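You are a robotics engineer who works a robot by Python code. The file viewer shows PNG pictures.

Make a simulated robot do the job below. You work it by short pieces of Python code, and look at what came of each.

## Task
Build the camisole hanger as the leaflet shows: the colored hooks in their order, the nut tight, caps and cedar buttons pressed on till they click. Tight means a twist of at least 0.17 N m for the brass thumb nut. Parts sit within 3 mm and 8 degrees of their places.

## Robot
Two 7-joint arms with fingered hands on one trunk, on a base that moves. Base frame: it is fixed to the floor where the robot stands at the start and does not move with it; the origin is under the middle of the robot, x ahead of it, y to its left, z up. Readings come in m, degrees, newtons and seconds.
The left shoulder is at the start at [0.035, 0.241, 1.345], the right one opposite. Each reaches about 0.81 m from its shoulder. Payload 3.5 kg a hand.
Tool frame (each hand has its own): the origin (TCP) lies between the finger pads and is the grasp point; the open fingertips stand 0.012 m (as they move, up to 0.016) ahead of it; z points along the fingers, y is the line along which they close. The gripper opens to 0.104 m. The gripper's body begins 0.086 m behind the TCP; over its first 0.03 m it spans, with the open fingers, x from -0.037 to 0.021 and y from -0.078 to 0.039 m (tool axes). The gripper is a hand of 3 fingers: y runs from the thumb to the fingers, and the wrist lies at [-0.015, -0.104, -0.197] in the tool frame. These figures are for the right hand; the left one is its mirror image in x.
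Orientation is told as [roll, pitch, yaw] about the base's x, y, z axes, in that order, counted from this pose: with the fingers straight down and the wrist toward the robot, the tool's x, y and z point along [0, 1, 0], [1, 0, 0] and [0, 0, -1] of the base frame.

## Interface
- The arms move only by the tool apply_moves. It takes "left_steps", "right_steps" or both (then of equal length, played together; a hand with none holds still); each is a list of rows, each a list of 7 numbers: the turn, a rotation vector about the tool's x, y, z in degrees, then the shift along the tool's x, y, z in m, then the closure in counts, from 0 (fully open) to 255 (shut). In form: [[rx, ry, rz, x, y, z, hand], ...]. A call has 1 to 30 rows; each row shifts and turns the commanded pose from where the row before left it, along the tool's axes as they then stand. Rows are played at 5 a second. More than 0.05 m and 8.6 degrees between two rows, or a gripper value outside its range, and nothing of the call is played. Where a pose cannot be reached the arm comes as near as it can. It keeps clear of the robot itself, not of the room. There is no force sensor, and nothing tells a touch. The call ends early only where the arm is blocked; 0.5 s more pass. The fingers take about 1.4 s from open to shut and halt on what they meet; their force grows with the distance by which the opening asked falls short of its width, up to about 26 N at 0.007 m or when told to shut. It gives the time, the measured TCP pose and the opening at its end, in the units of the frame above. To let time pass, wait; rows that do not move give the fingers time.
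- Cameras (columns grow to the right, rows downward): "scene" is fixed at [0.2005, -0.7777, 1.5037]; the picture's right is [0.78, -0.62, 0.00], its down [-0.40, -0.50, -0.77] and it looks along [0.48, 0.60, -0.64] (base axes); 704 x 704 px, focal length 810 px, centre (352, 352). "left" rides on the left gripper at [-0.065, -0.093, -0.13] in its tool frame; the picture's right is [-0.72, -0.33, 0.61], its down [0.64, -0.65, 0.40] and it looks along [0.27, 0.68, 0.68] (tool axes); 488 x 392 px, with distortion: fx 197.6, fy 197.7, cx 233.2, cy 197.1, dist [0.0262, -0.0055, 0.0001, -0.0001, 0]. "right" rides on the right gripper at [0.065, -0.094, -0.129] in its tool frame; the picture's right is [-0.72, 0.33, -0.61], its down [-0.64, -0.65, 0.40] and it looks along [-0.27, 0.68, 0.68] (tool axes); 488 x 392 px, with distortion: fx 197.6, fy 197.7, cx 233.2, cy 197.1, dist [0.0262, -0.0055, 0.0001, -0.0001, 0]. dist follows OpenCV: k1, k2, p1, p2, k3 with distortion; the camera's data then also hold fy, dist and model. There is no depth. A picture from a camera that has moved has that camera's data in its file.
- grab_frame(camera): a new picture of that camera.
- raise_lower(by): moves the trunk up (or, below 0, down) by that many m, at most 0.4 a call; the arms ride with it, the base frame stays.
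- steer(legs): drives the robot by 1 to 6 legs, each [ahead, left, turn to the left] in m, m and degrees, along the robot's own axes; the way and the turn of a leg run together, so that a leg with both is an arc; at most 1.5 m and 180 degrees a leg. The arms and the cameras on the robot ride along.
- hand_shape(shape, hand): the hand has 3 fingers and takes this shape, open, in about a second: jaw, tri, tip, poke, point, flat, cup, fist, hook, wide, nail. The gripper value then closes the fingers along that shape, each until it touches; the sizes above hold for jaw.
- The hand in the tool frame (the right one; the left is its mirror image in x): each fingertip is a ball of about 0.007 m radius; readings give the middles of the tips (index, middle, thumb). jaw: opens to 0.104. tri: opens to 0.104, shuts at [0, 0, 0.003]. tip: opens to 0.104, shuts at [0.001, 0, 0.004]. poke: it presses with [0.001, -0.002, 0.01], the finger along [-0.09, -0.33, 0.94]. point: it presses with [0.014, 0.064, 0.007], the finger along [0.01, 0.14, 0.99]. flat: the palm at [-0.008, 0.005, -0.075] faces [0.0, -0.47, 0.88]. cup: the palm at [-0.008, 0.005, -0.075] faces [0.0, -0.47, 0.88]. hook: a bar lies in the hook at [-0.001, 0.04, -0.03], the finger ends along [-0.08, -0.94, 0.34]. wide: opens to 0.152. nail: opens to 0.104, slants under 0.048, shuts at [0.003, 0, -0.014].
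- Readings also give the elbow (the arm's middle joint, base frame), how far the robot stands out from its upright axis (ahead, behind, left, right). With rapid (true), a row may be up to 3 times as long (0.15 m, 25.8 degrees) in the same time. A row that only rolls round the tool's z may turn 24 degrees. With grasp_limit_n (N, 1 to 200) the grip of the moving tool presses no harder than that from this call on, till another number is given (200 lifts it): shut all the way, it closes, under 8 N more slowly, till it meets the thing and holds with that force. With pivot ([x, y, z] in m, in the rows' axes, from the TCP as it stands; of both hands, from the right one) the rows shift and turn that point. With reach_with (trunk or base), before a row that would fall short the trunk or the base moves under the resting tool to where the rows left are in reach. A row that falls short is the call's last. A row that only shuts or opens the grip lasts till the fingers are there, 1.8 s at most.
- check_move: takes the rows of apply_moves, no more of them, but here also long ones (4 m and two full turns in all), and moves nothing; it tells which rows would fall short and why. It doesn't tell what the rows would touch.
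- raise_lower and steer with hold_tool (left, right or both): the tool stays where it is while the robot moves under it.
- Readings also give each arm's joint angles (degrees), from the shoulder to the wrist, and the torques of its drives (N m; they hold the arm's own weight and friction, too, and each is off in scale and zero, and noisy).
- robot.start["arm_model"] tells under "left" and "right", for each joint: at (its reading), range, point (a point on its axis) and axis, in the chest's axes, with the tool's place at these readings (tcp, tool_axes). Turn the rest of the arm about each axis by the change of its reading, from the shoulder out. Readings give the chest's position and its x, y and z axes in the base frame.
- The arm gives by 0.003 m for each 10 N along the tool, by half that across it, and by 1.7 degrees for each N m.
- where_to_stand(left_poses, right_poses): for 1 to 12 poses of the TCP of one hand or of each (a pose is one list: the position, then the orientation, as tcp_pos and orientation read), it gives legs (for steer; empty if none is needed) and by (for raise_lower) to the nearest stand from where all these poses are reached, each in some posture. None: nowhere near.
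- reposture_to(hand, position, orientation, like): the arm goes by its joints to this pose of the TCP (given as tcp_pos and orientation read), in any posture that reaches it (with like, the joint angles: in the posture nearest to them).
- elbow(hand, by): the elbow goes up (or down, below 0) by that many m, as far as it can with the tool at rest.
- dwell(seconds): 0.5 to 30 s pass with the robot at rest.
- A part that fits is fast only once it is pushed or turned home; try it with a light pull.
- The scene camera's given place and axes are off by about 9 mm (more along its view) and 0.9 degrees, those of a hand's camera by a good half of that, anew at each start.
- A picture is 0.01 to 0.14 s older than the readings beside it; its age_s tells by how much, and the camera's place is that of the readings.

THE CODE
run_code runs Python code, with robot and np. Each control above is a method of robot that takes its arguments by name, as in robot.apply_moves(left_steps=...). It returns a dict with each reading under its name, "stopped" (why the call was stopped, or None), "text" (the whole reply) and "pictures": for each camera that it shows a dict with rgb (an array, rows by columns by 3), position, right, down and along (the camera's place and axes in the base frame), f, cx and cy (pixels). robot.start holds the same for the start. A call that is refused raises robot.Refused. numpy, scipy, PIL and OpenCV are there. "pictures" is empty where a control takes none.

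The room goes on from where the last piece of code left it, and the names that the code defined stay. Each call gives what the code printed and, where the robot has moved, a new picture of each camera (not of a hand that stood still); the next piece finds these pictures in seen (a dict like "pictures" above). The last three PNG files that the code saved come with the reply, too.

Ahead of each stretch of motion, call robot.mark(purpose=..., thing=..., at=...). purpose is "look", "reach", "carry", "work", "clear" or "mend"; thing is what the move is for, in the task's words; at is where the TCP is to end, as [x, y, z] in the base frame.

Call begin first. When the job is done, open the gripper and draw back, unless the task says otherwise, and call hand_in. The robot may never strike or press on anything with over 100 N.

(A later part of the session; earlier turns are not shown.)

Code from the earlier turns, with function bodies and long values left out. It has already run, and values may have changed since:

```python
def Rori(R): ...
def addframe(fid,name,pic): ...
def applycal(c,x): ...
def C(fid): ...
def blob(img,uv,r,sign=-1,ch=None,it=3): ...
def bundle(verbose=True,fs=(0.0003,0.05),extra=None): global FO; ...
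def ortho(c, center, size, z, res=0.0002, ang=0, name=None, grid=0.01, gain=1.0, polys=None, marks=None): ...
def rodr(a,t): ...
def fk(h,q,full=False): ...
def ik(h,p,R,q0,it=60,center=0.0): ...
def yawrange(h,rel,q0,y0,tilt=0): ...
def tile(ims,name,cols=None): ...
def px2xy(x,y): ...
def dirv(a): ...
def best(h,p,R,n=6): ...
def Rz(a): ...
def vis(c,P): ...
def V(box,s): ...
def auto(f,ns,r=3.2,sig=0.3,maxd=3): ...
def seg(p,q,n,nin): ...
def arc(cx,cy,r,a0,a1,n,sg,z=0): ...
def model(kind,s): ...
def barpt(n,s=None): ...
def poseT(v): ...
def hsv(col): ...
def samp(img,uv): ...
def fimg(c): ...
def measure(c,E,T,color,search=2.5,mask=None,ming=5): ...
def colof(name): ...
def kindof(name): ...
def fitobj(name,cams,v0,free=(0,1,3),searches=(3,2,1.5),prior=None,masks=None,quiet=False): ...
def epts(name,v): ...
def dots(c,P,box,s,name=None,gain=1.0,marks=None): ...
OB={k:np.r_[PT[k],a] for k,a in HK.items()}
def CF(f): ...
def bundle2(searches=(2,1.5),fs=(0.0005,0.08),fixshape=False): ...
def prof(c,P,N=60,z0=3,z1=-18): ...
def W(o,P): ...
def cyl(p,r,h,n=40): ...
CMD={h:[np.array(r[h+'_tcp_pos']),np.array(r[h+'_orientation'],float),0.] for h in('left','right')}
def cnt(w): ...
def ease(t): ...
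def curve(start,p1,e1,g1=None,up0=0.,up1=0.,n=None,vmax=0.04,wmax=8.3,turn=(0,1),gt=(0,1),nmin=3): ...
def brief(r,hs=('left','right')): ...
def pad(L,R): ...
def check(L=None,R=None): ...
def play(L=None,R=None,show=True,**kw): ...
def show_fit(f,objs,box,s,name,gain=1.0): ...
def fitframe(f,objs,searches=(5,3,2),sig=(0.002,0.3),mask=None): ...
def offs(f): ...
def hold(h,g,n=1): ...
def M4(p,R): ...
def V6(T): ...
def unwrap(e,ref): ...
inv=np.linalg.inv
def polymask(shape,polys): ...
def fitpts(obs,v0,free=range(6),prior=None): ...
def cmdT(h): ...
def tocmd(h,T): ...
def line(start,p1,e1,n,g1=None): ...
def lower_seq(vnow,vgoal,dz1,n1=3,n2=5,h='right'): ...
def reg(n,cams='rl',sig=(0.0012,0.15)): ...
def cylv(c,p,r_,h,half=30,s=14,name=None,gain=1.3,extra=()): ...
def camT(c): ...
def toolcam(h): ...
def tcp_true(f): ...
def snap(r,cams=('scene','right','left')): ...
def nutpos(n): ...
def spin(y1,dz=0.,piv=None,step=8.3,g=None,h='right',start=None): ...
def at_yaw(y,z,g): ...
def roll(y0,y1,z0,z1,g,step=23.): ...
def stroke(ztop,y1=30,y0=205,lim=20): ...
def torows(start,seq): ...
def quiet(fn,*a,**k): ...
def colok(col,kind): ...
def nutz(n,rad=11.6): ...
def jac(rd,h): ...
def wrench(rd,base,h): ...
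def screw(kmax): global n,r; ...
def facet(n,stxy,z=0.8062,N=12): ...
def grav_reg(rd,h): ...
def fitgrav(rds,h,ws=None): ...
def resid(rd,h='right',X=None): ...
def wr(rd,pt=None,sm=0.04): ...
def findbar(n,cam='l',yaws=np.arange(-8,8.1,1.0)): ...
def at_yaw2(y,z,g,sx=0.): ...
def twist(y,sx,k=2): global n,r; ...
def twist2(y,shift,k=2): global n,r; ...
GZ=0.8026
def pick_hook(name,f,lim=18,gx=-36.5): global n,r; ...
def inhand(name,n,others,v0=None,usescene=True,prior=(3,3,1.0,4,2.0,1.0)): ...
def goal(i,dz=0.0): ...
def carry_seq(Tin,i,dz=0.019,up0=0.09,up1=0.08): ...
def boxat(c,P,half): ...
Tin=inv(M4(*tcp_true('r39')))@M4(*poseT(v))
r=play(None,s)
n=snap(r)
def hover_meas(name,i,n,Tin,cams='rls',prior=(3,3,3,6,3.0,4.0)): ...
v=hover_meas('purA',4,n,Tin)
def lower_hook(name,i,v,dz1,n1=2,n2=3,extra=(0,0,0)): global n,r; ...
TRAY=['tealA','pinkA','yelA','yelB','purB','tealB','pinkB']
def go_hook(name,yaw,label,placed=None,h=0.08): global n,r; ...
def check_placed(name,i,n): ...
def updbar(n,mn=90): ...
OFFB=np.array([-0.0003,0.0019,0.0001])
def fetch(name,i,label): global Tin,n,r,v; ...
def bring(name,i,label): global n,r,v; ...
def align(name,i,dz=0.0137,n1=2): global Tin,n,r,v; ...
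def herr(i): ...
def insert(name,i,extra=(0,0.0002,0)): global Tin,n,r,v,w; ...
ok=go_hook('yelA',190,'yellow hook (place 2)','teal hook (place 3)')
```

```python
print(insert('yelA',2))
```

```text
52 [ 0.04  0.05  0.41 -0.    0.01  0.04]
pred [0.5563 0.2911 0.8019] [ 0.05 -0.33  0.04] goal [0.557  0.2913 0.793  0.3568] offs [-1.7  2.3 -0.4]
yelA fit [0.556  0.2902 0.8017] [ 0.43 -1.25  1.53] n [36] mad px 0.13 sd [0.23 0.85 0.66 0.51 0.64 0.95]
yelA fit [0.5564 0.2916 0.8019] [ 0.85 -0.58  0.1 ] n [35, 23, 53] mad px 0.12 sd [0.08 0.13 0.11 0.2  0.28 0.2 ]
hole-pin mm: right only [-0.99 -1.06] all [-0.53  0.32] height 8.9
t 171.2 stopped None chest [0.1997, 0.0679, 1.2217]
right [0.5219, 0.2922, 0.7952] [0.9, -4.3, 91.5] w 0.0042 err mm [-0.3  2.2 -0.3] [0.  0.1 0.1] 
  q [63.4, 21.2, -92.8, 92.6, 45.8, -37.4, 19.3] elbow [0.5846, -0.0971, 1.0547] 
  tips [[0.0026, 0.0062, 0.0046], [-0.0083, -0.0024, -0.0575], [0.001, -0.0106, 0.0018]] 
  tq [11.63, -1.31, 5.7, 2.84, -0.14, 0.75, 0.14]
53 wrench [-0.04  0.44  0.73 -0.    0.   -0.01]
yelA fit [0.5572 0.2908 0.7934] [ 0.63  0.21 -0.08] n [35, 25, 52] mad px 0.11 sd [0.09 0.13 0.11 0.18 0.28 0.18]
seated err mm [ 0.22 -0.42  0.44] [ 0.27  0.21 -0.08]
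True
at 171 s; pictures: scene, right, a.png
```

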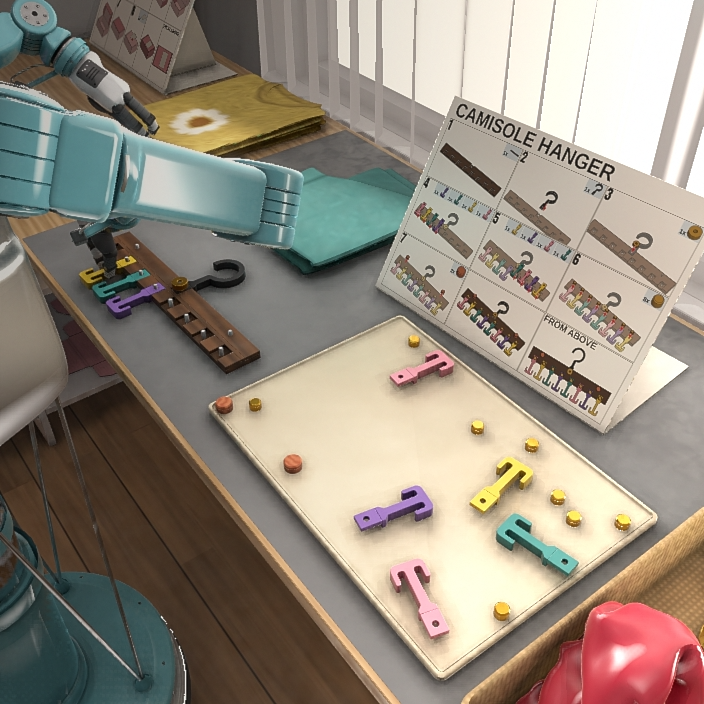

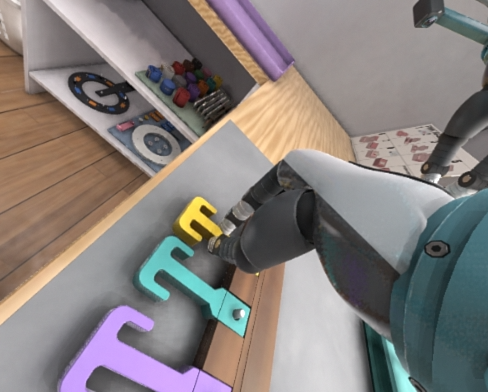

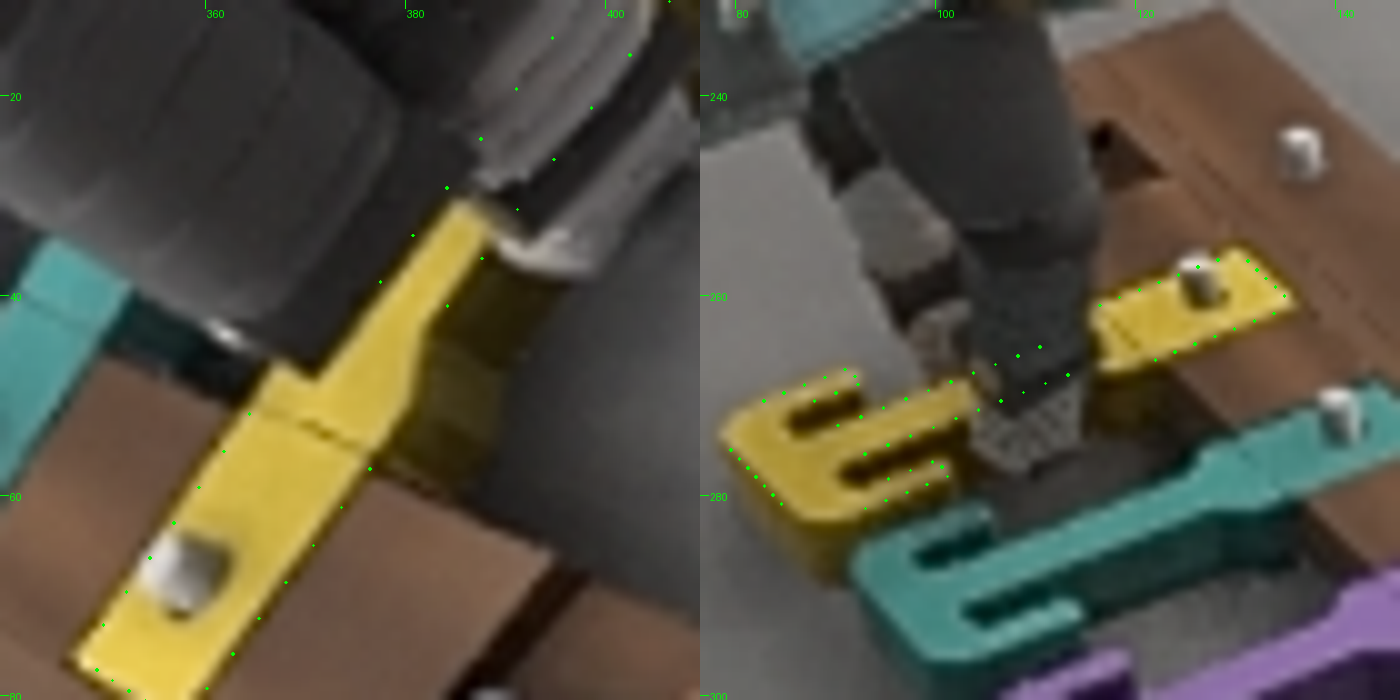

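```python
ok=go_hook('pinkA',-97,'pink hook (place 1)','yellow hook (place 2)')
if ok:
    updbar(n); check_placed('yelA',2,n)
    print(OB['pinkA'])
    dots(CF('r%d'%n),epts('pinkA',OB['pinkA']),(150,150,320,320),6,'a.png',gain=1.2)
```

```text
check 35 rows: every row is in reach
right fingertips at the last pose, as now bent (base frame): [[0.751, -0.208, 0.797], [0.742, -0.198, 0.859], [0.752, -0.19, 0.799]]
t 180.3 stopped None chest [0.2008, 0.067, 1.2204]
right [0.749, -0.2009, 0.8261] [-0.3, -0.1, -96.8] w 0.0244 err mm [-1.3  1.3 -0.9] [-0.1  0.3 -0.1] 
  q [39.6, 54.8, -44.2, 86.8, 39.6, -113.9, 142.3] elbow [0.5466, -0.2887, 1.0692] 
  tips [[-0.0002, 0.0195, 0.0043], [-0.0091, -0.0043, -0.0463], [-0.0001, -0.0193, 0.0036]] 
  tq [8.92, 6.41, 4.84, 2.18, -0.4, -0.32, 0.17]
54
r54 frame corr cam [-0.48 -0.42 -1.04 -0.14  0.1   0.15] world mm [0.96 0.49 0.58] n 125 mad 0.14
offs (array([-6.60225114e-04,  1.52050799e-03,  9.87270610e-05]), array([-0.23019668, -0.10621878, -0.3726774 ]))
pinkA fit [ 0.7131 -0.1966  0.8009] [173.16] n [41] mad px 0.09 sd [0.12 0.33 0.36]
bar fit [0.5725 0.1713 0.7935] [0.36] n [139] mad px 0.08 sd [0.09 0.11 0.04]
bar fit [0.5726 0.1709 0.7935] [0.38] n [199] mad px 0.12 sd [0.04 0.08 0.02]
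bar [0.5725 0.1713 0.7935 0.3555] moved [ 0.01 -0.02] -0.0 138
yelA fit [0.5573 0.2914 0.7933] [ 1.32  0.62 -0.18] n [37, 48] mad px 0.09 sd [0.1  0.18 0.16 0.24 0.38 0.2 ]
placed 2 err mm [0.35 0.17 0.32] [ 0.96  0.62 -0.18]
[  0.71319779  -0.19673853   0.80090432 173.33631155]
at 180 s; pictures: scene, right, a.png
```

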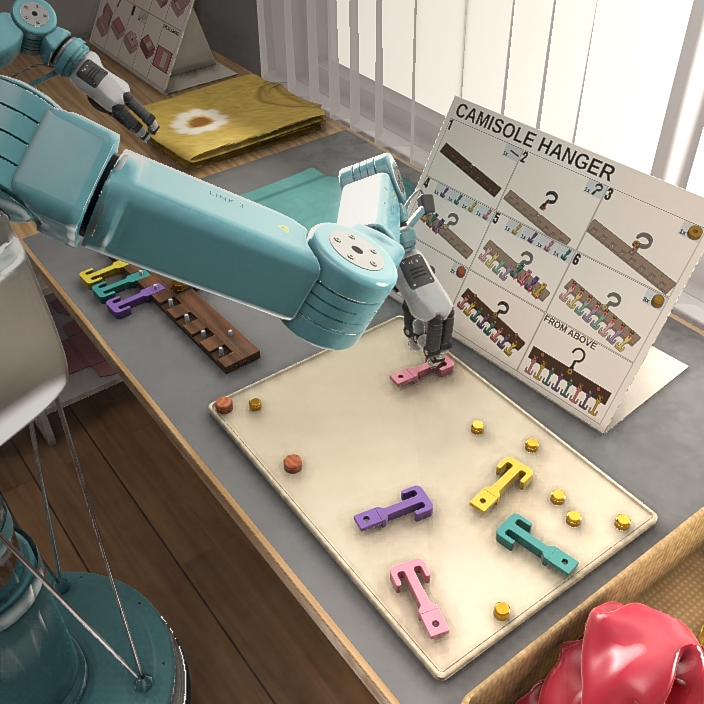

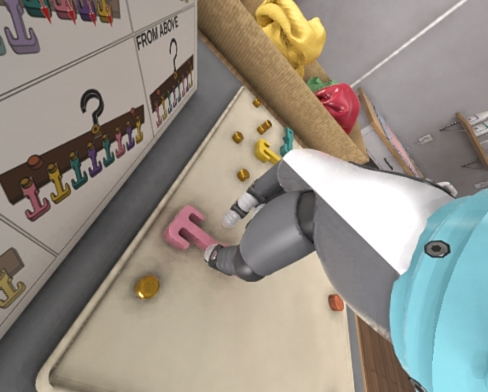

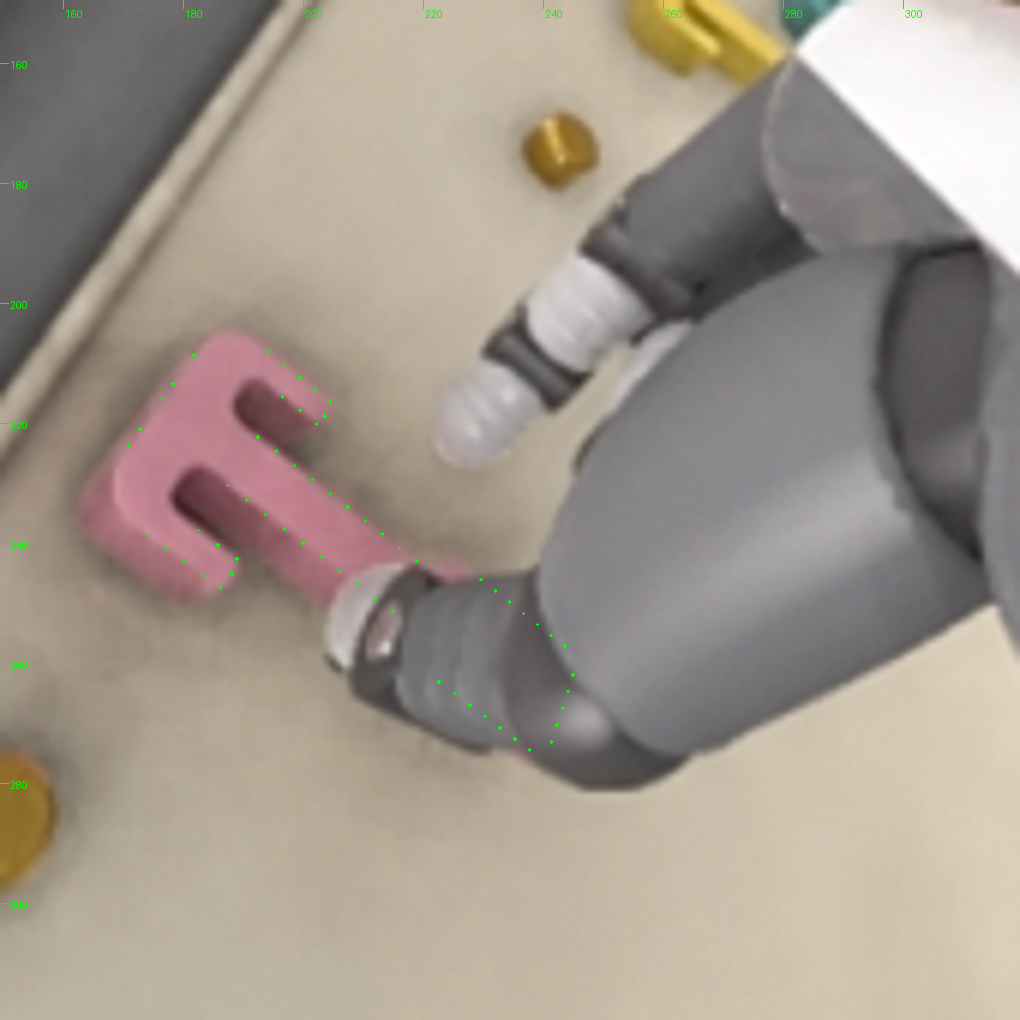

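```python
TinY=Tin.copy(); print('yellow final in hand',V6(np.diag([1,-1,-1,1])@TinY).round(4))
def fetch(name,i,label):
    global r,n,Tin,v
    robot.mark(purpose='reach',thing=label,at=np.r_[W(name,(-36.5,0,0))[0][:2],GZ].round(4).tolist())
    pick_hook(name,'r%d'%n); TRAY.remove(name)
    v,Tin=inhand(name,n,TRAY)
    w=V6(np.diag([1,-1,-1,1])@Tin)
    if not (0.002<r['right_grip_width']<0.016 and abs(w[0]+0.036)<0.005 and abs(w[1])<0.007): print('grip odd'); return
    wy=V6(np.diag([1,-1,-1,1])@TinY); dy=(wy[3]-w[3]+180)%360-180
    # the pinch's skew relaxes on the way: plan for most of it
    Tin=np.diag([1,-1,-1,1])@M4([0,0,0],Rz(0.8*dy))@np.diag([1,-1,-1,1])@Tin
    bring(name,i,label)
fetch('pinkA',1,'pink hook (place 1)')
```

```text
yellow final in hand [-3.630000e-02  2.400000e-03 -1.300000e-03  1.784933e+02 -3.921500e+00
 -8.740000e-01]
t 182.8 stopped None chest [0.2009, 0.067, 1.2203]
right [0.7489, -0.1998, 0.803] [0.2, 0.0, -96.5] w 0.0082 err mm [-1.   3.1  0.5] [-0.1 -0.  -0.1] 
  q [38.2, 53.1, -45.0, 83.9, 37.7, -110.3, 142.3] elbow [0.5416, -0.282, 1.0623] 
  tips [[0.0003, 0.0071, 0.0041], [-0.0086, -0.0042, -0.0494], [0.0001, -0.0123, 0.0015]] 
  tq [9.1, 6.19, 4.79, 2.02, -0.38, -0.4, 0.14]
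55 wrench [-0.37 -0.22  0.54 -0.    0.   -0.04]
r55 frame corr cam [-0.19 -0.18 -0.09 -0.06 -0.04 -0.  ] world mm [ 0.28 -0.02  0.02] n 82 mad 0.13
pinkA fit [ 0.7132 -0.1959  0.8025] [176.73  -0.24  -1.3 ] n [40, 38] mad px 0.17 sd [0.12 0.23 0.25 0.25 0.49 0.32]
tcp [ 0.7491 -0.2001  0.8032] in hand [-36.2    0.11  -0.62] [-1.7672e+02 -1.4000e-01 -1.4800e+00]
check 35 rows: every row is in reach
right fingertips at the last pose, as now bent (base frame): [[0.52, 0.348, 0.789], [0.531, 0.337, 0.842], [0.521, 0.328, 0.791]]
t 190.3 stopped None chest [0.1999, 0.0674, 1.2211]
right [0.5194, 0.3401, 0.8109] [1.4, 0.0, 90.9] w 0.0066 err mm [-1.5  0.8 -1.1] [-0.2 -0.1 -0. ] 
  q [66.9, 10.3, -90.8, 81.6, 53.7, -43.8, 15.5] elbow [0.5729, -0.0374, 1.0689] 
  tips [[0.0003, 0.0071, 0.0041], [-0.0077, -0.0021, -0.059], [-0.0009, -0.0122, 0.0018]] 
  tq [12.66, -2.0, 5.65, 2.51, -0.1, 0.76, 0.15]
56
bar [0.5725 0.1714 0.7935 0.3666] moved [-0.03  0.06] 0.01 195
pred [0.5554 0.3397 0.8097] [ 0.33 -0.1  -0.08] goal [0.5566 0.3393 0.793  0.3666] offs [-1.6  2.3 -0.7]
pinkA fit [0.5558 0.3419 0.8097] [ 2.84 -3.11  0.16] n [40] mad px 0.1 sd [0.19 0.57 0.63 0.42 0.58 0.72]
pinkA fit [0.5557 0.3417 0.8104] [ 3.14 -3.45  0.18] n [40, 19, 54] mad px 0.08 sd [0.07 0.1  0.1  0.17 0.27 0.19]
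hole-pin mm: right only [-0.85  2.54] all [-0.96  2.12] height 17.4
at 190 s; pictures: scene, right, a.png
```

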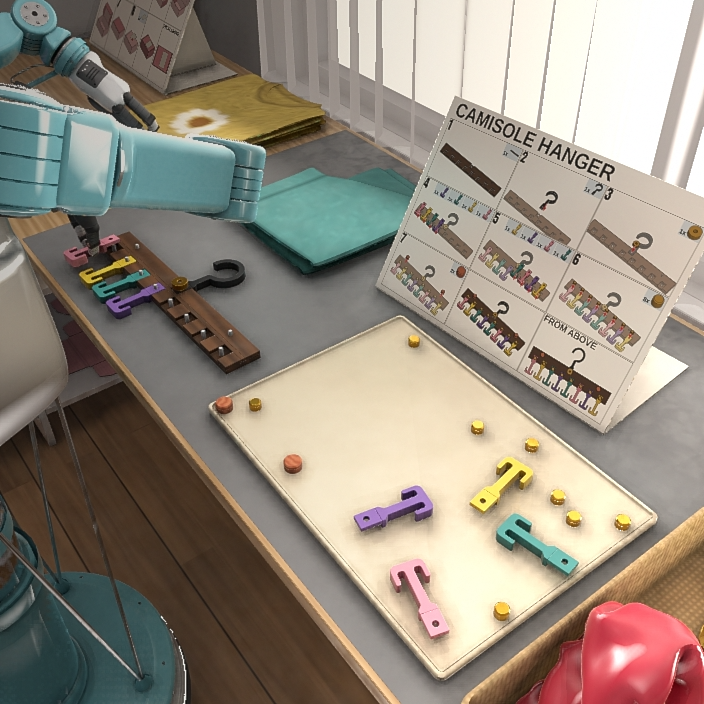

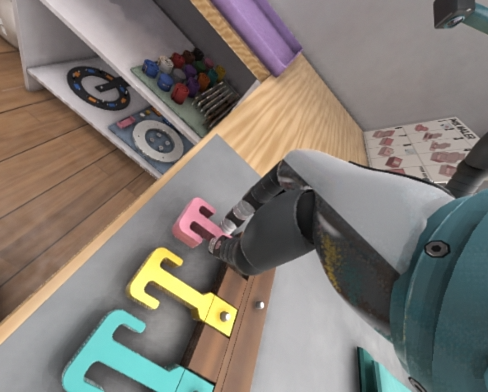

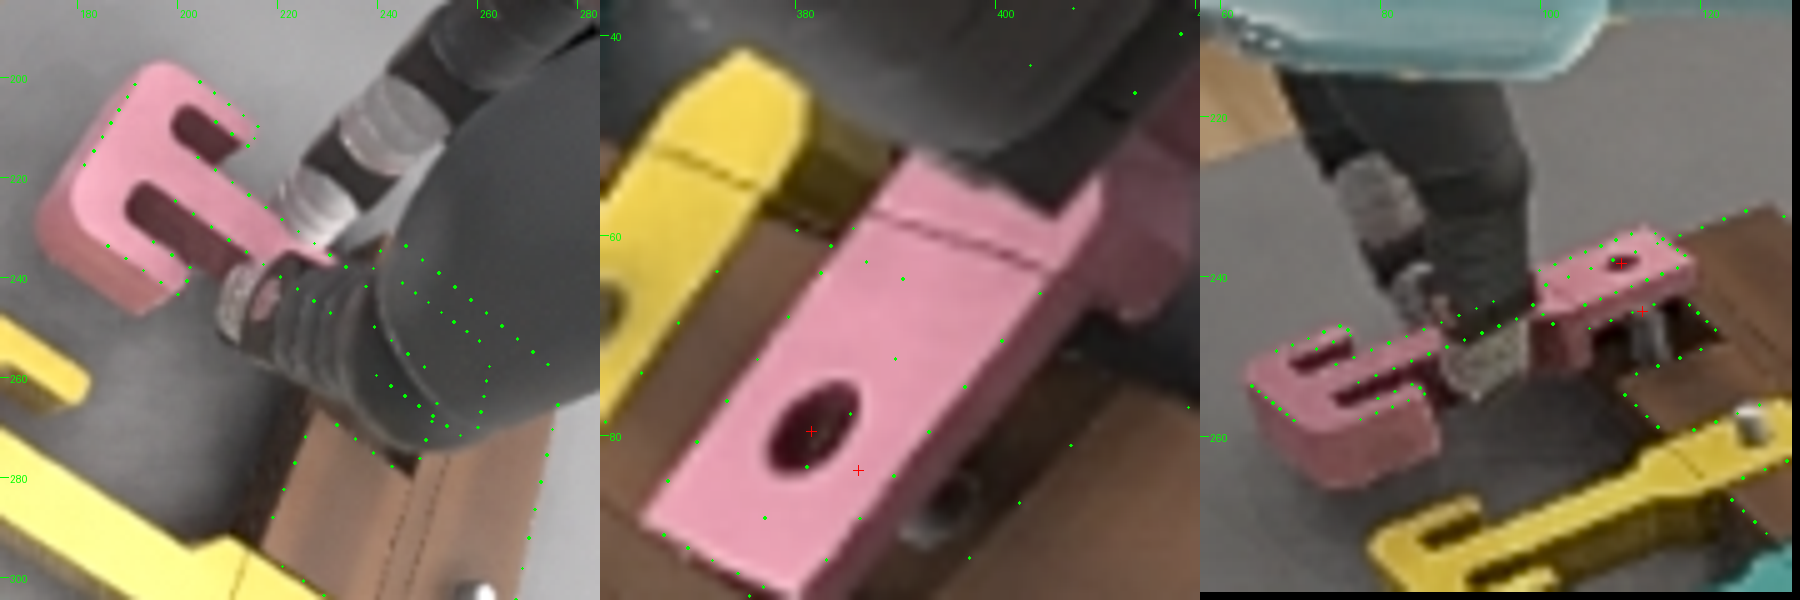

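```python
def seat(name,i,label):
    robot.mark(purpose='carry',thing=label,at=np.r_[W('bar',barpt('pin%d'%i))[0][:2]-[0.035,0],0.795].round(4).tolist())
    align(name,i)
    g=goal(i)
    if np.linalg.norm(herr(i))<0.002 and abs(v[3]-g[3])<2 and abs(v[4])<2.5 and abs(v[5])<2.5 and v[2]-g[2]>0.0118:
        print('seated',insert(name,i))
    else: print('check first')
seat('pinkA',1,'pink hook (place 1)')
```

```text
57 [[0.0003, 0.0071, 0.0041], [-0.0077, -0.0021, -0.059], [-0.0009, -0.0122, 0.0018]] 0.0066 [-0.23 -0.22  0.01  0.    0.01  0.06]
bar [0.5725 0.1713 0.7935 0.3691] moved [-0.   -0.01] 0.0 197
pred [0.5567 0.3393 0.8077] [0.17 0.04 0.  ] goal [0.5566 0.3393 0.793  0.3691] offs [-1.4  2.5  0.4]
pinkA fit [0.5566 0.3389 0.8076] [-0.22  0.08  0.09] n [40] mad px 0.09 sd [0.21 0.65 0.62 0.45 0.57 0.75]
pinkA fit [0.5568 0.3393 0.8073] [-0.17  0.22 -0.22] n [40, 24, 55] mad px 0.13 sd [0.06 0.11 0.1  0.16 0.29 0.18]
hole-pin mm: right only [-0.03 -0.39] all [0.2  0.02] height 14.3
58 [ 0.05 -0.01  0.26 -0.    0.01  0.03]
pred [0.5566 0.3398 0.8011] [ 0.43 -0.03  0.13] goal [0.5566 0.3393 0.793  0.3693] offs [-1.5  2.8  0.1]
pinkA fit [0.5565 0.3396 0.8011] [ 0.39 -0.05  0.38] n [40] mad px 0.08 sd [0.2  0.63 0.61 0.44 0.56 0.73]
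pinkA fit [0.5569 0.3397 0.8008] [0.23 0.14 0.19] n [40, 25, 55] mad px 0.17 sd [0.08 0.11 0.11 0.16 0.29 0.18]
hole-pin mm: right only [-0.16  0.34] all [0.26 0.46] height 7.8
t 193.1 stopped None chest [0.2, 0.0673, 1.2211]
right [0.5211, 0.3394, 0.7942] [1.7, -3.3, 88.5] w 0.0066 err mm [-0.2  1.5 -0.6] [ 0.1  0.2 -0.3] 
  q [63.1, 11.7, -90.2, 81.8, 47.4, -39.8, 19.1] elbow [0.566, -0.0491, 1.0516] 
  tips [[0.0003, 0.0071, 0.0041], [-0.0077, -0.0021, -0.059], [0.0004, -0.0108, 0.0026]] 
  tq [12.03, -2.22, 5.48, 2.59, -0.12, 0.8, 0.13]
59 wrench [-0.15  1.07  1.52  0.    0.01 -0.  ]
pinkA fit [0.5569 0.3386 0.7936] [ 0.77 -0.38 -0.14] n [40, 26, 54] mad px 0.1 sd [0.07 0.11 0.11 0.13 0.27 0.15]
seated err mm [ 0.32 -0.7   0.61] [ 0.4  -0.38 -0.14]
seated True
at 193 s; pictures: scene, right, a.png
```

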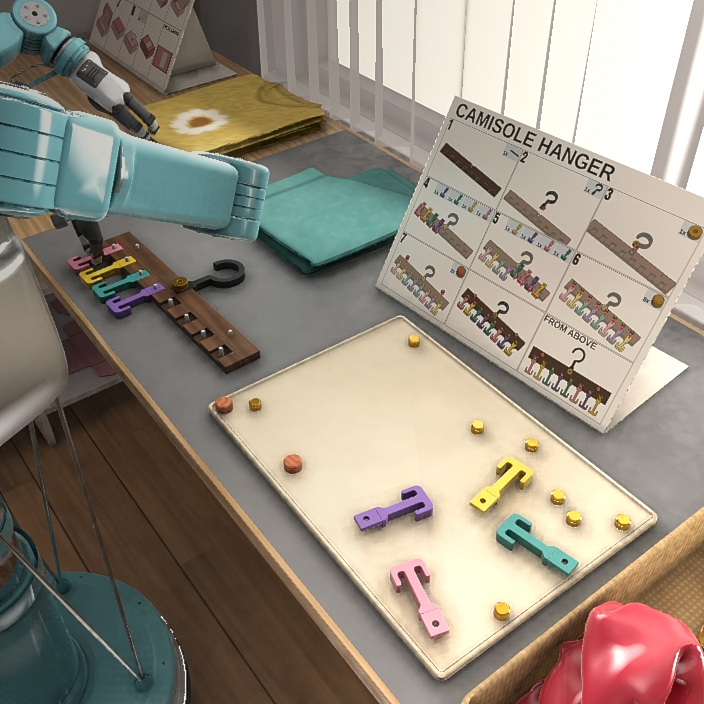

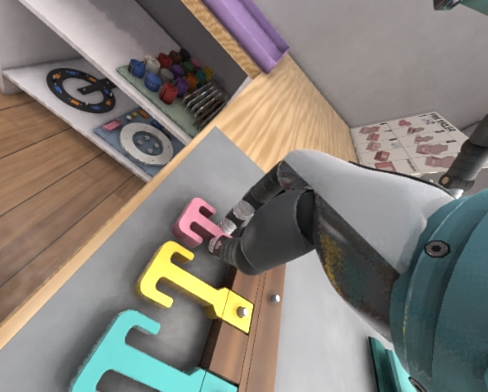

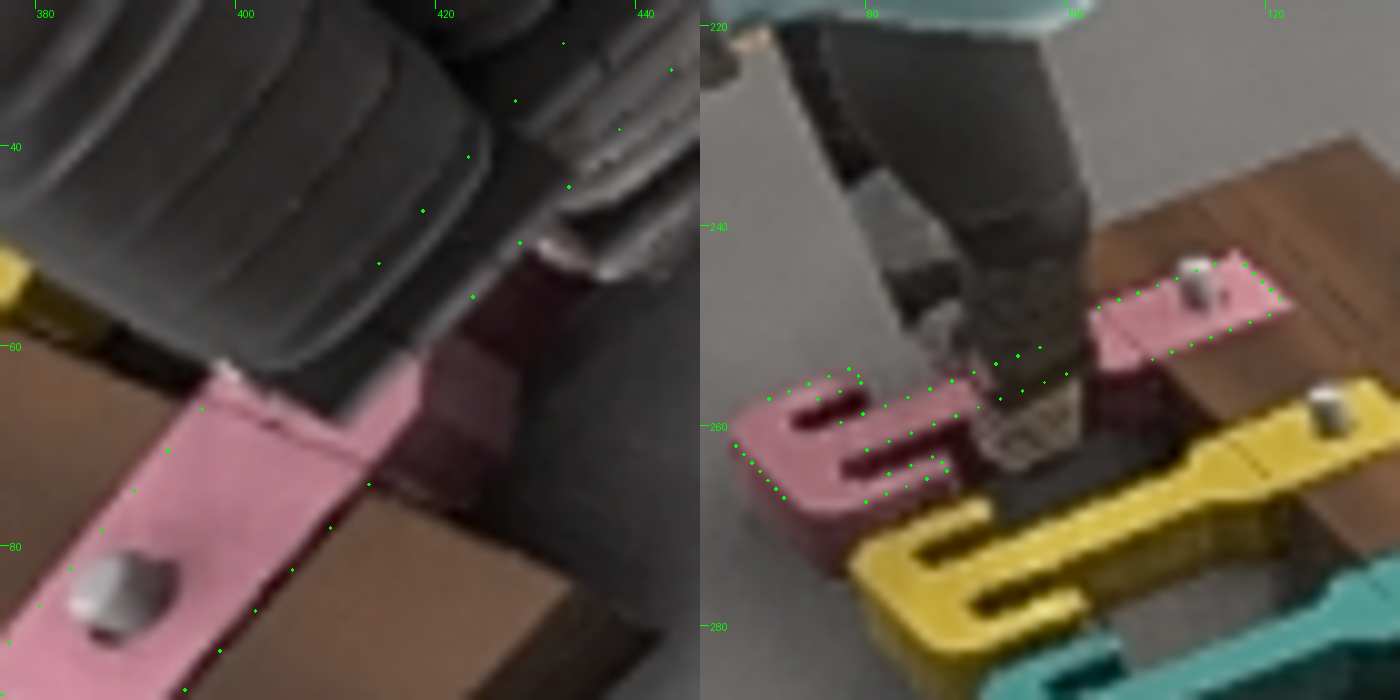

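```python
def bowed(start,p1,e1,bow=0.0,**kw):
    # same as curve, with a sideways bulge (+x) in the middle; vertical ends are kept
    N=None
    while True:
        s=curve(start,p1,e1,n=N,**kw); N=len(s)
        P=np.array([start[0]]+[x[0] for x in s]); d=np.asarray(p1)[:2]-start[0][:2]; u=np.clip((P[:,:2]-start[0][:2])@d/(d@d),0,1)
        P[:,0]+=bow*4*u*(1-u)
        if np.linalg.norm(np.diff(P,axis=0),axis=1).max()<=0.047: break
        N+=1
    return [[P[i+1],x[1],x[2]] for i,x in enumerate(s)]
for name,yaw in [('yelB',-81)]:
  for bow,turn in [(0,(0.12,0.92)),(0.03,(0.12,0.92)),(0.06,(0.12,0.92))]:
    g=W(name,(-36.5,0,0))[0]; yw=unwrap([0,0,OB[name][3]+90],yaw)[2]
    s=bowed([CMD['right'][0],CMD['right'][1],cnt(0.022)],[g[0]+0.0008,g[1]-0.0012,0.827],yw,bow=bow,up0=0.08,up1=0.06,turn=turn,nmin=10,vmax=0.045)
    print(name,bow,end=' ')
    ck=check(None,s+line(s[-1],s[-1][0]-[0,0,0.026],s[-1][1],1))
print(np.array([np.r_[x[0],x[1][2]] for x in s]).round(3))
```

```text
yelB 0 check 35 rows: every row is in reach
right fingertips at the last pose, as now bent (base frame): [[0.688, -0.412, 0.797], [0.678, -0.405, 0.86], [0.685, -0.395, 0.799]]
yelB 0.03 check 35 rows: every row is in reach
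right fingertips at the last pose, as now bent (base frame): [[0.688, -0.413, 0.797], [0.678, -0.405, 0.86], [0.684, -0.395, 0.799]]
yelB 0.06 check 35 rows: every row is in reach
right fingertips at the last pose, as now bent (base frame): [[0.689, -0.412, 0.797], [0.678, -0.405, 0.86], [0.685, -0.395, 0.799]]
[[ 5.2100e-01  3.3800e-01  7.9800e-01  8.8809e+01]
 [ 5.2200e-01  3.3600e-01  8.0100e-01  8.8809e+01]
 [ 5.2400e-01  3.3300e-01  8.0500e-01  8.8809e+01]
 [ 5.2600e-01  3.2900e-01  8.1000e-01  8.8809e+01]
 [ 5.3000e-01  3.2100e-01  8.1500e-01  8.8047e+01]
 [ 5.3600e-01  3.1000e-01  8.2000e-01  8.5491e+01]
 [ 5.4300e-01  2.9600e-01  8.2500e-01  8.1135e+01]
 [ 5.5200e-01  2.7800e-01  8.3000e-01  7.4978e+01]
 [ 5.6300e-01  2.5700e-01  8.3500e-01  6.7657e+01]
 [ 5.7500e-01  2.3100e-01  8.4000e-01  6.0313e+01]
 [ 5.8800e-01  2.0100e-01  8.4500e-01  5.2968e+01]
 [ 6.0100e-01  1.6800e-01  8.4900e-01  4.5624e+01]
 [ 6.1500e-01  1.3200e-01  8.5300e-01  3.8280e+01]
 [ 6.2900e-01  9.3000e-02  8.5700e-01  3.0935e+01]
 [ 6.4200e-01  5.2000e-02  8.6000e-01  2.3591e+01]
 [ 6.5400e-01  9.0000e-03  8.6200e-01  1.6246e+01]
 [ 6.6400e-01 -3.4000e-02  8.6300e-01  8.9020e+00]
 [ 6.7300e-01 -7.8000e-02  8.6400e-01  1.5580e+00]
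 [ 6.8000e-01 -1.2100e-01  8.6500e-01 -5.7870e+00]
 [ 6.8500e-01 -1.6200e-01  8.6400e-01 -1.3131e+01]
 [ 6.8900e-01 -2.0100e-01  8.6400e-01 -2.0475e+01]
 [ 6.9100e-01 -2.3700e-01  8.6200e-01 -2.7820e+01]
 [ 6.9300e-01 -2.7000e-01  8.6000e-01 -3.5164e+01]
 [ 6.9300e-01 -3.0000e-01  8.5800e-01 -4.2508e+01]
 [ 6.9200e-01 -3.2600e-01  8.5500e-01 -4.9853e+01]
 [ 6.9100e-01 -3.4700e-01  8.5200e-01 -5.7197e+01]
 [ 6.9000e-01 -3.6500e-01  8.4800e-01 -6.4542e+01]
 [ 6.8900e-01 -3.7900e-01  8.4500e-01 -7.1310e+01]
 [ 6.8900e-01 -3.9000e-01  8.4100e-01 -7.6314e+01]
 [ 6.8800e-01 -3.9800e-01  8.3800e-01 -7.9518e+01]
 [ 6.8700e-01 -4.0200e-01  8.3500e-01 -8.0922e+01]
 [ 6.8700e-01 -4.0500e-01  8.3200e-01 -8.0993e+01]
 [ 6.8700e-01 -4.0700e-01  8.2900e-01 -8.0993e+01]
 [ 6.8700e-01 -4.0700e-01  8.2700e-01 -8.0993e+01]]
at 193 s; pictures: scene
```

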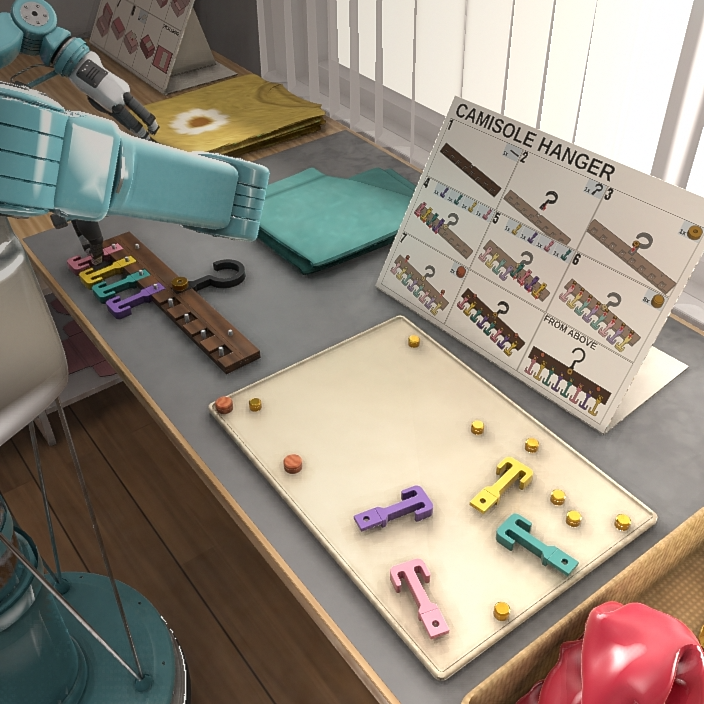

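```python
def planbow(start,p1,e1,down,bows=(0.02,0.05,0.08,0.11,0.14),**kw):
    for bow in bows:
        s=bowed(start,p1,e1,bow=bow,**kw)
        ck=quiet(check,None,s+line(s[-1],s[-1][0]-[0,0,down],s[-1][1],1))
        if 'every row' in ck['text']: print('bow',bow,'rows',len(s)); return s
    print(ck['text']); return None
def go_hook(name,yaw,label,placed=None,h=0.09,bows=(0.02,0.05,0.08,0.11,0.14),turn=(0.12,0.92)):
    global r,n
    g=W(name,(-36.5,0,0))[0]; yaw=unwrap([0,0,OB[name][3]+90],yaw)[2]
    s=planbow([CMD['right'][0],CMD['right'][1],cnt(0.022)],[g[0]+0.0008,g[1]-0.0012,0.827],yaw,0.026,bows=bows,up0=h,up1=0.06,turn=turn,nmin=10,vmax=0.045)
    if s is None: return False
    robot.mark(purpose='clear',thing=placed,at=(CMD['right'][0]+[0,0,0.02]).round(4).tolist())
    r=play(None,hold('right',cnt(0.022)),show=False)
    robot.mark(purpose='reach',thing=label,at=s[-1][0].round(4).tolist())
    r=play(None,s); n=snap(r); f='r%d'%n; print(n)
    fitframe(f,TRAY,sig=(0.0012,0.15),searches=(4,3,2)); print('offs',offs(f))
    fitobj(name,[CF(f)],OB[name])
    return True
def bring(name,i,label,turn=(0.1,0.9)):
    global r,n,v
    T=M4(*poseT(goal(i,0.0175)))@inv(Tin); e=unwrap(Rori(T[:3,:3]),90)
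    s=planbow(CMD['right'],T[:3,3]-OFFB,e,0.018,bows=(0,0.03,0.06,0.09,0.12),up0=0.09,up1=0.08,turn=turn,nmin=12,vmax=0.045)
    if s is None: return
    robot.mark(purpose='carry',thing=label,at=s[-1][0].round(4).tolist())
    r=play(None,s); n=snap(r); print(n); updbar(n)
    v=hover_meas(name,i,n,Tin)
ok=go_hook('yelB',-81,'yellow hook (place 8)','pink hook (place 1)',bows=(0.03,0.06))
if ok:
    updbar(n); check_placed('pinkA',1,n)
    print(OB['yelB'])
    dots(CF('r%d'%n),epts('yelB',OB['yelB']),(150,150,320,320),6,'a.png',gain=1.2)
```

```text
bow 0.03 rows 34
t 202.3 stopped None chest [0.2007, 0.0691, 1.2196]
right [0.6855, -0.4061, 0.8273] [0.0, 0.1, -81.0] w 0.0222 err mm [-1.5  0.7  0.3] [ 0.1  0.  -0. ] 
  q [32.3, 95.2, -70.3, 100.9, 50.9, -68.5, 137.2] elbow [0.48, -0.4021, 1.2201] 
  tips [[0.0, 0.0175, 0.0033], [-0.0089, -0.0035, -0.0475], [0.0001, -0.0192, 0.0029]] 
  tq [3.26, 10.05, 4.37, -0.41, -0.44, -0.37, 0.16]
60
r60 frame corr cam [-1.21  0.77  0.93  0.09  0.2   0.02] world mm [ 0.08  0.28 -1.69] n 154 mad 0.14
offs (array([-0.0012754 ,  0.00066932, -0.00067883]), array([-0.08462897, -0.11734978, -0.04558788]))
yelB fit [ 0.6503 -0.4111  0.8009] [188.78] n [40] mad px 0.09 sd [0.14 0.33 0.36]
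bar [0.5725 0.1713 0.7935 0.3828] moved [-0.04 -0.03] 0.01 210
pinkA fit [0.5569 0.3386 0.7934] [ 0.79  0.53 -0.22] n [47, 64] mad px 0.08 sd [0.07 0.11 0.11 0.15 0.31 0.15]
placed 1 err mm [ 0.4  -0.67  0.41] [ 0.41  0.53 -0.22]
[  0.65010023  -0.41133284   0.80090432 189.00713001]
at 202 s; pictures: scene, right, a.png
```

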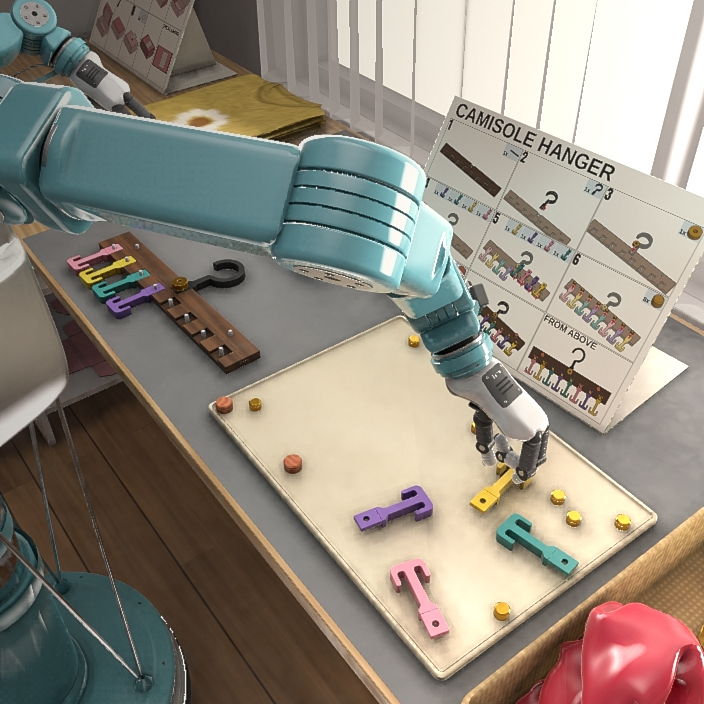

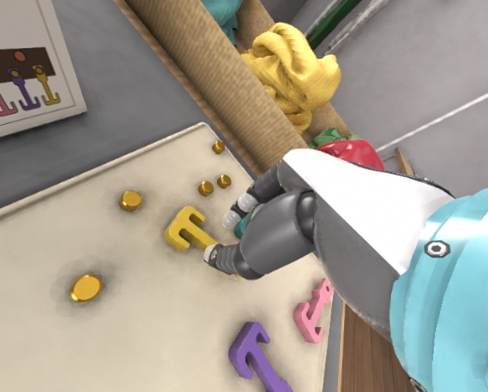

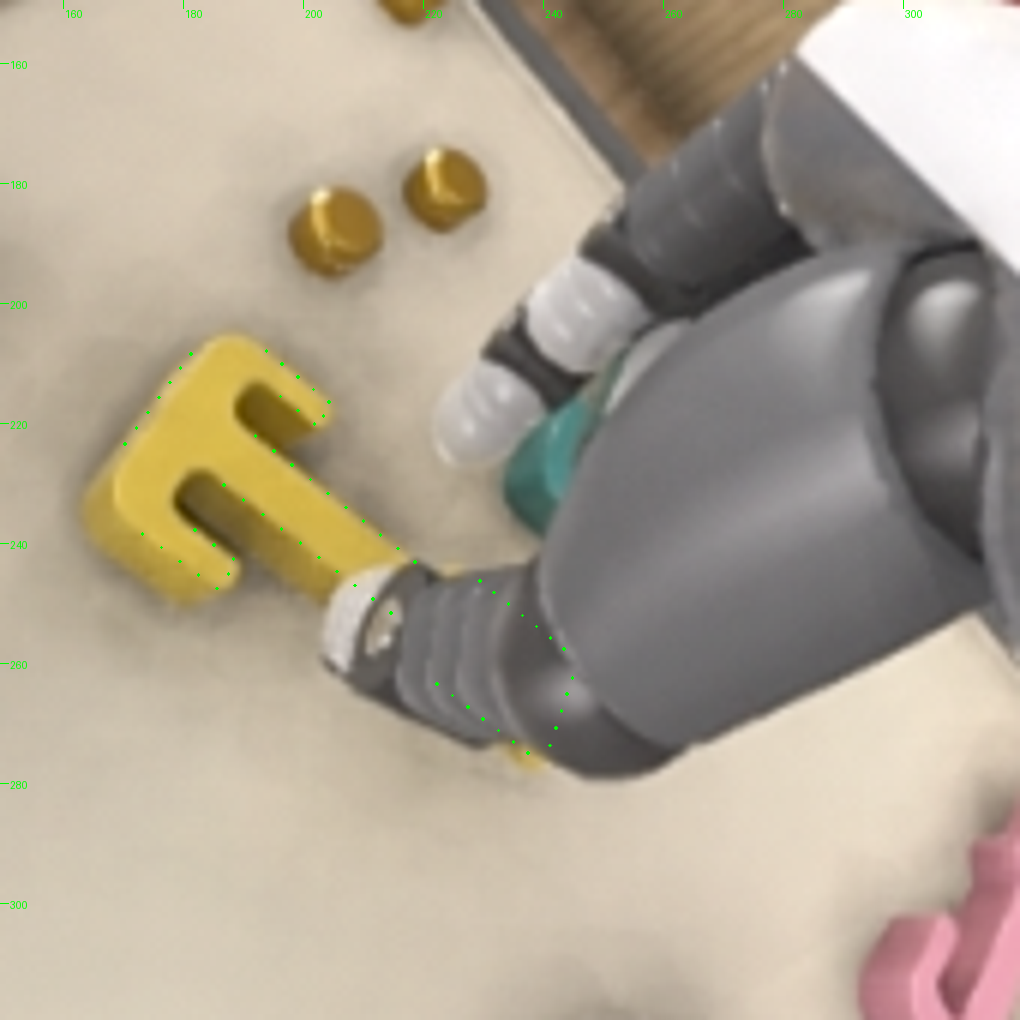

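```python
fetch('yelB',8,'yellow hook (place 8)')
```

```text
t 204.9 stopped None chest [0.2007, 0.069, 1.2196]
right [0.6867, -0.4062, 0.8038] [0.0, 0.1, -81.0] w 0.0057 err mm [-0.6  0.6  0.7] [ 0.   0.1 -0. ] 
  q [31.1, 91.8, -71.2, 97.4, 49.1, -66.9, 138.4] elbow [0.4888, -0.3951, 1.2044] 
  tips [[0.0019, 0.009, 0.0037], [-0.0097, -0.0027, -0.0519], [-0.0001, -0.0086, 0.0035]] 
  tq [3.75, 10.25, 4.21, -0.15, -0.37, -0.36, 0.12]
61 wrench [-0.21 -0.02  1.16 -0.01 -0.   -0.01]
r61 frame corr cam [-0.87 -0.27  0.31  0.03  0.1  -0.01] world mm [ 0.72  0.   -0.64] n 85 mad 0.16
yelB fit [ 0.6514 -0.4155  0.8014] [193.48  -2.96   0.54] n [37, 29] mad px 0.12 sd [0.1  0.13 0.22 0.21 0.41 0.27]
tcp [ 0.6871 -0.4065  0.8033] in hand [-36.67  -3.34  -1.88] [-175.47   -2.92    0.62]
bow 0.03 rows 31
t 212.0 stopped None chest [0.2006, 0.069, 1.22]
right [0.5219, 0.0026, 0.8103] [-0.8, -2.9, 90.8] w 0.0052 err mm [-0.4  2.1 -1.6] [-0.  -0.2  0.1] 
  q [33.5, 75.2, -73.5, 130.1, 48.0, -27.2, -2.1] elbow [0.5113, -0.3605, 1.1295] 
  tips [[0.0007, 0.009, 0.0032], [-0.009, -0.0015, -0.0592], [0.0027, -0.0102, 0.0022]] 
  tq [4.71, 5.66, 4.02, 3.35, -0.02, 0.67, 0.17]
62
bar [0.5724 0.1713 0.7935 0.4122] moved [-0.03 -0.  ] 0.03 113
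pred [0.558  0.0031 0.81  ] [ 0.4   0.11 -0.12] goal [0.5588 0.0031 0.793  0.4122] offs [-1.1  1.9 -0.5]
yelB fit [ 0.5577 -0.0012  0.8084] [-6.77  1.21  0.5 ] n [39] mad px 0.13 sd [0.19 0.6  0.7  0.45 0.58 0.62]
yelB fit [ 0.5576 -0.002   0.8098] [-7.21  1.18 -0.47] n [37, 19, 51] mad px 0.1 sd [0.09 0.22 0.18 0.27 0.33 0.29]
hole-pin mm: right only [-1.12 -4.3 ] all [-1.18 -4.99] height 16.8
at 212 s; pictures: scene, right, a.png
```

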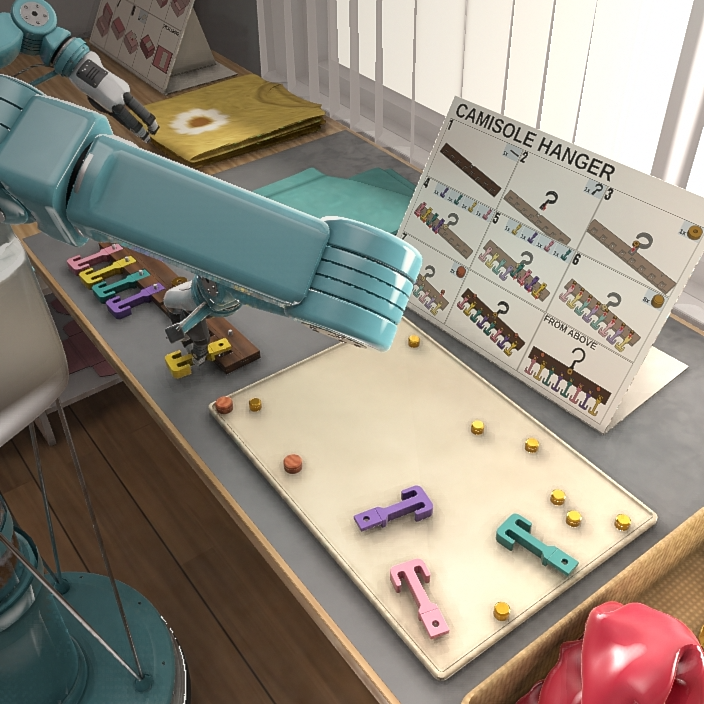

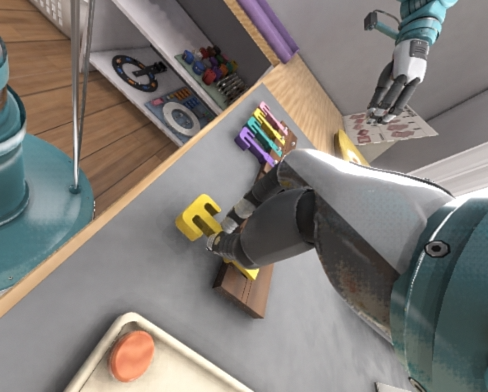

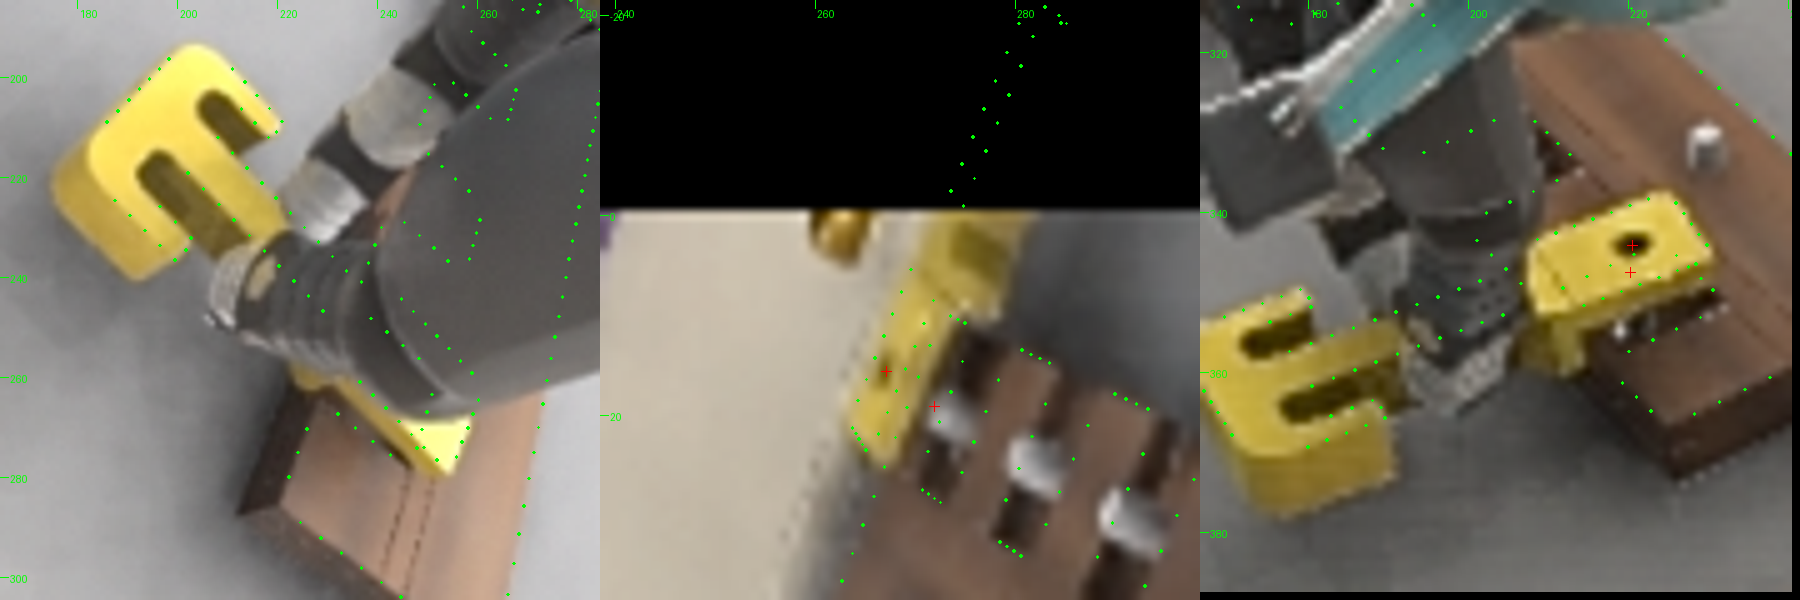

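```python
seat('yelB',8,'yellow hook (place 8)')
```

```text
63 [[0.0007, 0.009, 0.0032], [-0.009, -0.0015, -0.0592], [0.0019, -0.0095, 0.0023]] 0.0053 [-0.15  0.11  0.94 -0.01  0.   -0.06]
bar [0.5724 0.1714 0.7935 0.4217] moved [-0.03  0.1 ] 0.01 126
pred [0.5583 0.0029 0.8067] [ 0.4  -0.11 -0.03] goal [0.5588 0.0032 0.793  0.4217] offs [-1.9  1.5 -0.6]
yelB fit [0.5587 0.0037 0.8072] [ 1.97 -0.35 -0.41] n [38] mad px 0.09 sd [0.13 0.39 0.37 0.41 0.56 0.58]
yelB fit [0.5587 0.0038 0.8072] [ 2.15 -0.19 -0.37] n [37, 19, 52] mad px 0.09 sd [0.08 0.18 0.14 0.23 0.32 0.24]
hole-pin mm: right only [-0.14  0.47] all [-0.1   0.63] height 14.2
64 [ 0.18 -0.05  0.15  0.01 -0.   -0.02]
pred [0.5593 0.0034 0.8023] [0.45 0.02 0.05] goal [0.5589 0.0032 0.793  0.4172] offs [-1.3  1.5  0.3]
yelB fit [0.5593 0.0035 0.8022] [ 0.47 -0.19 -0.05] n [37] mad px 0.08 sd [0.14 0.39 0.4  0.42 0.55 0.59]
yelB fit [0.5594 0.0035 0.8022] [ 0.25 -0.06 -0.39] n [37, 19, 53] mad px 0.08 sd [0.08 0.17 0.14 0.24 0.31 0.25]
hole-pin mm: right only [0.46 0.29] all [0.58 0.38] height 9.2
t 214.6 stopped None chest [0.2007, 0.069, 1.2197]
right [0.5215, 0.0025, 0.7957] [0.6, -2.5, 96.4] w 0.0054 err mm [-1.5  1.5  0.9] [ 0.4 -0.1 -0.3] 
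  q [40.7, 72.9, -80.7, 124.7, 62.1, -26.2, -18.1] elbow [0.5218, -0.3477, 1.1251] 
  tips [[0.0007, 0.009, 0.0032], [-0.009, -0.0015, -0.0592], [0.0015, -0.0106, 0.0035]] 
  tq [5.36, 5.32, 4.16, 3.41, 0.07, 0.71, 0.11]
65 wrench [ 0.25  0.38  0.67  0.   -0.    0.04]
yelB fit [0.5592 0.0038 0.7935] [ 0.9   0.75 -0.55] n [38, 19, 52] mad px 0.12 sd [0.1  0.17 0.15 0.24 0.33 0.27]
seated err mm [0.33 0.68 0.54] [ 0.48  0.75 -0.55]
seated True
at 215 s; pictures: scene, right, a.png
```

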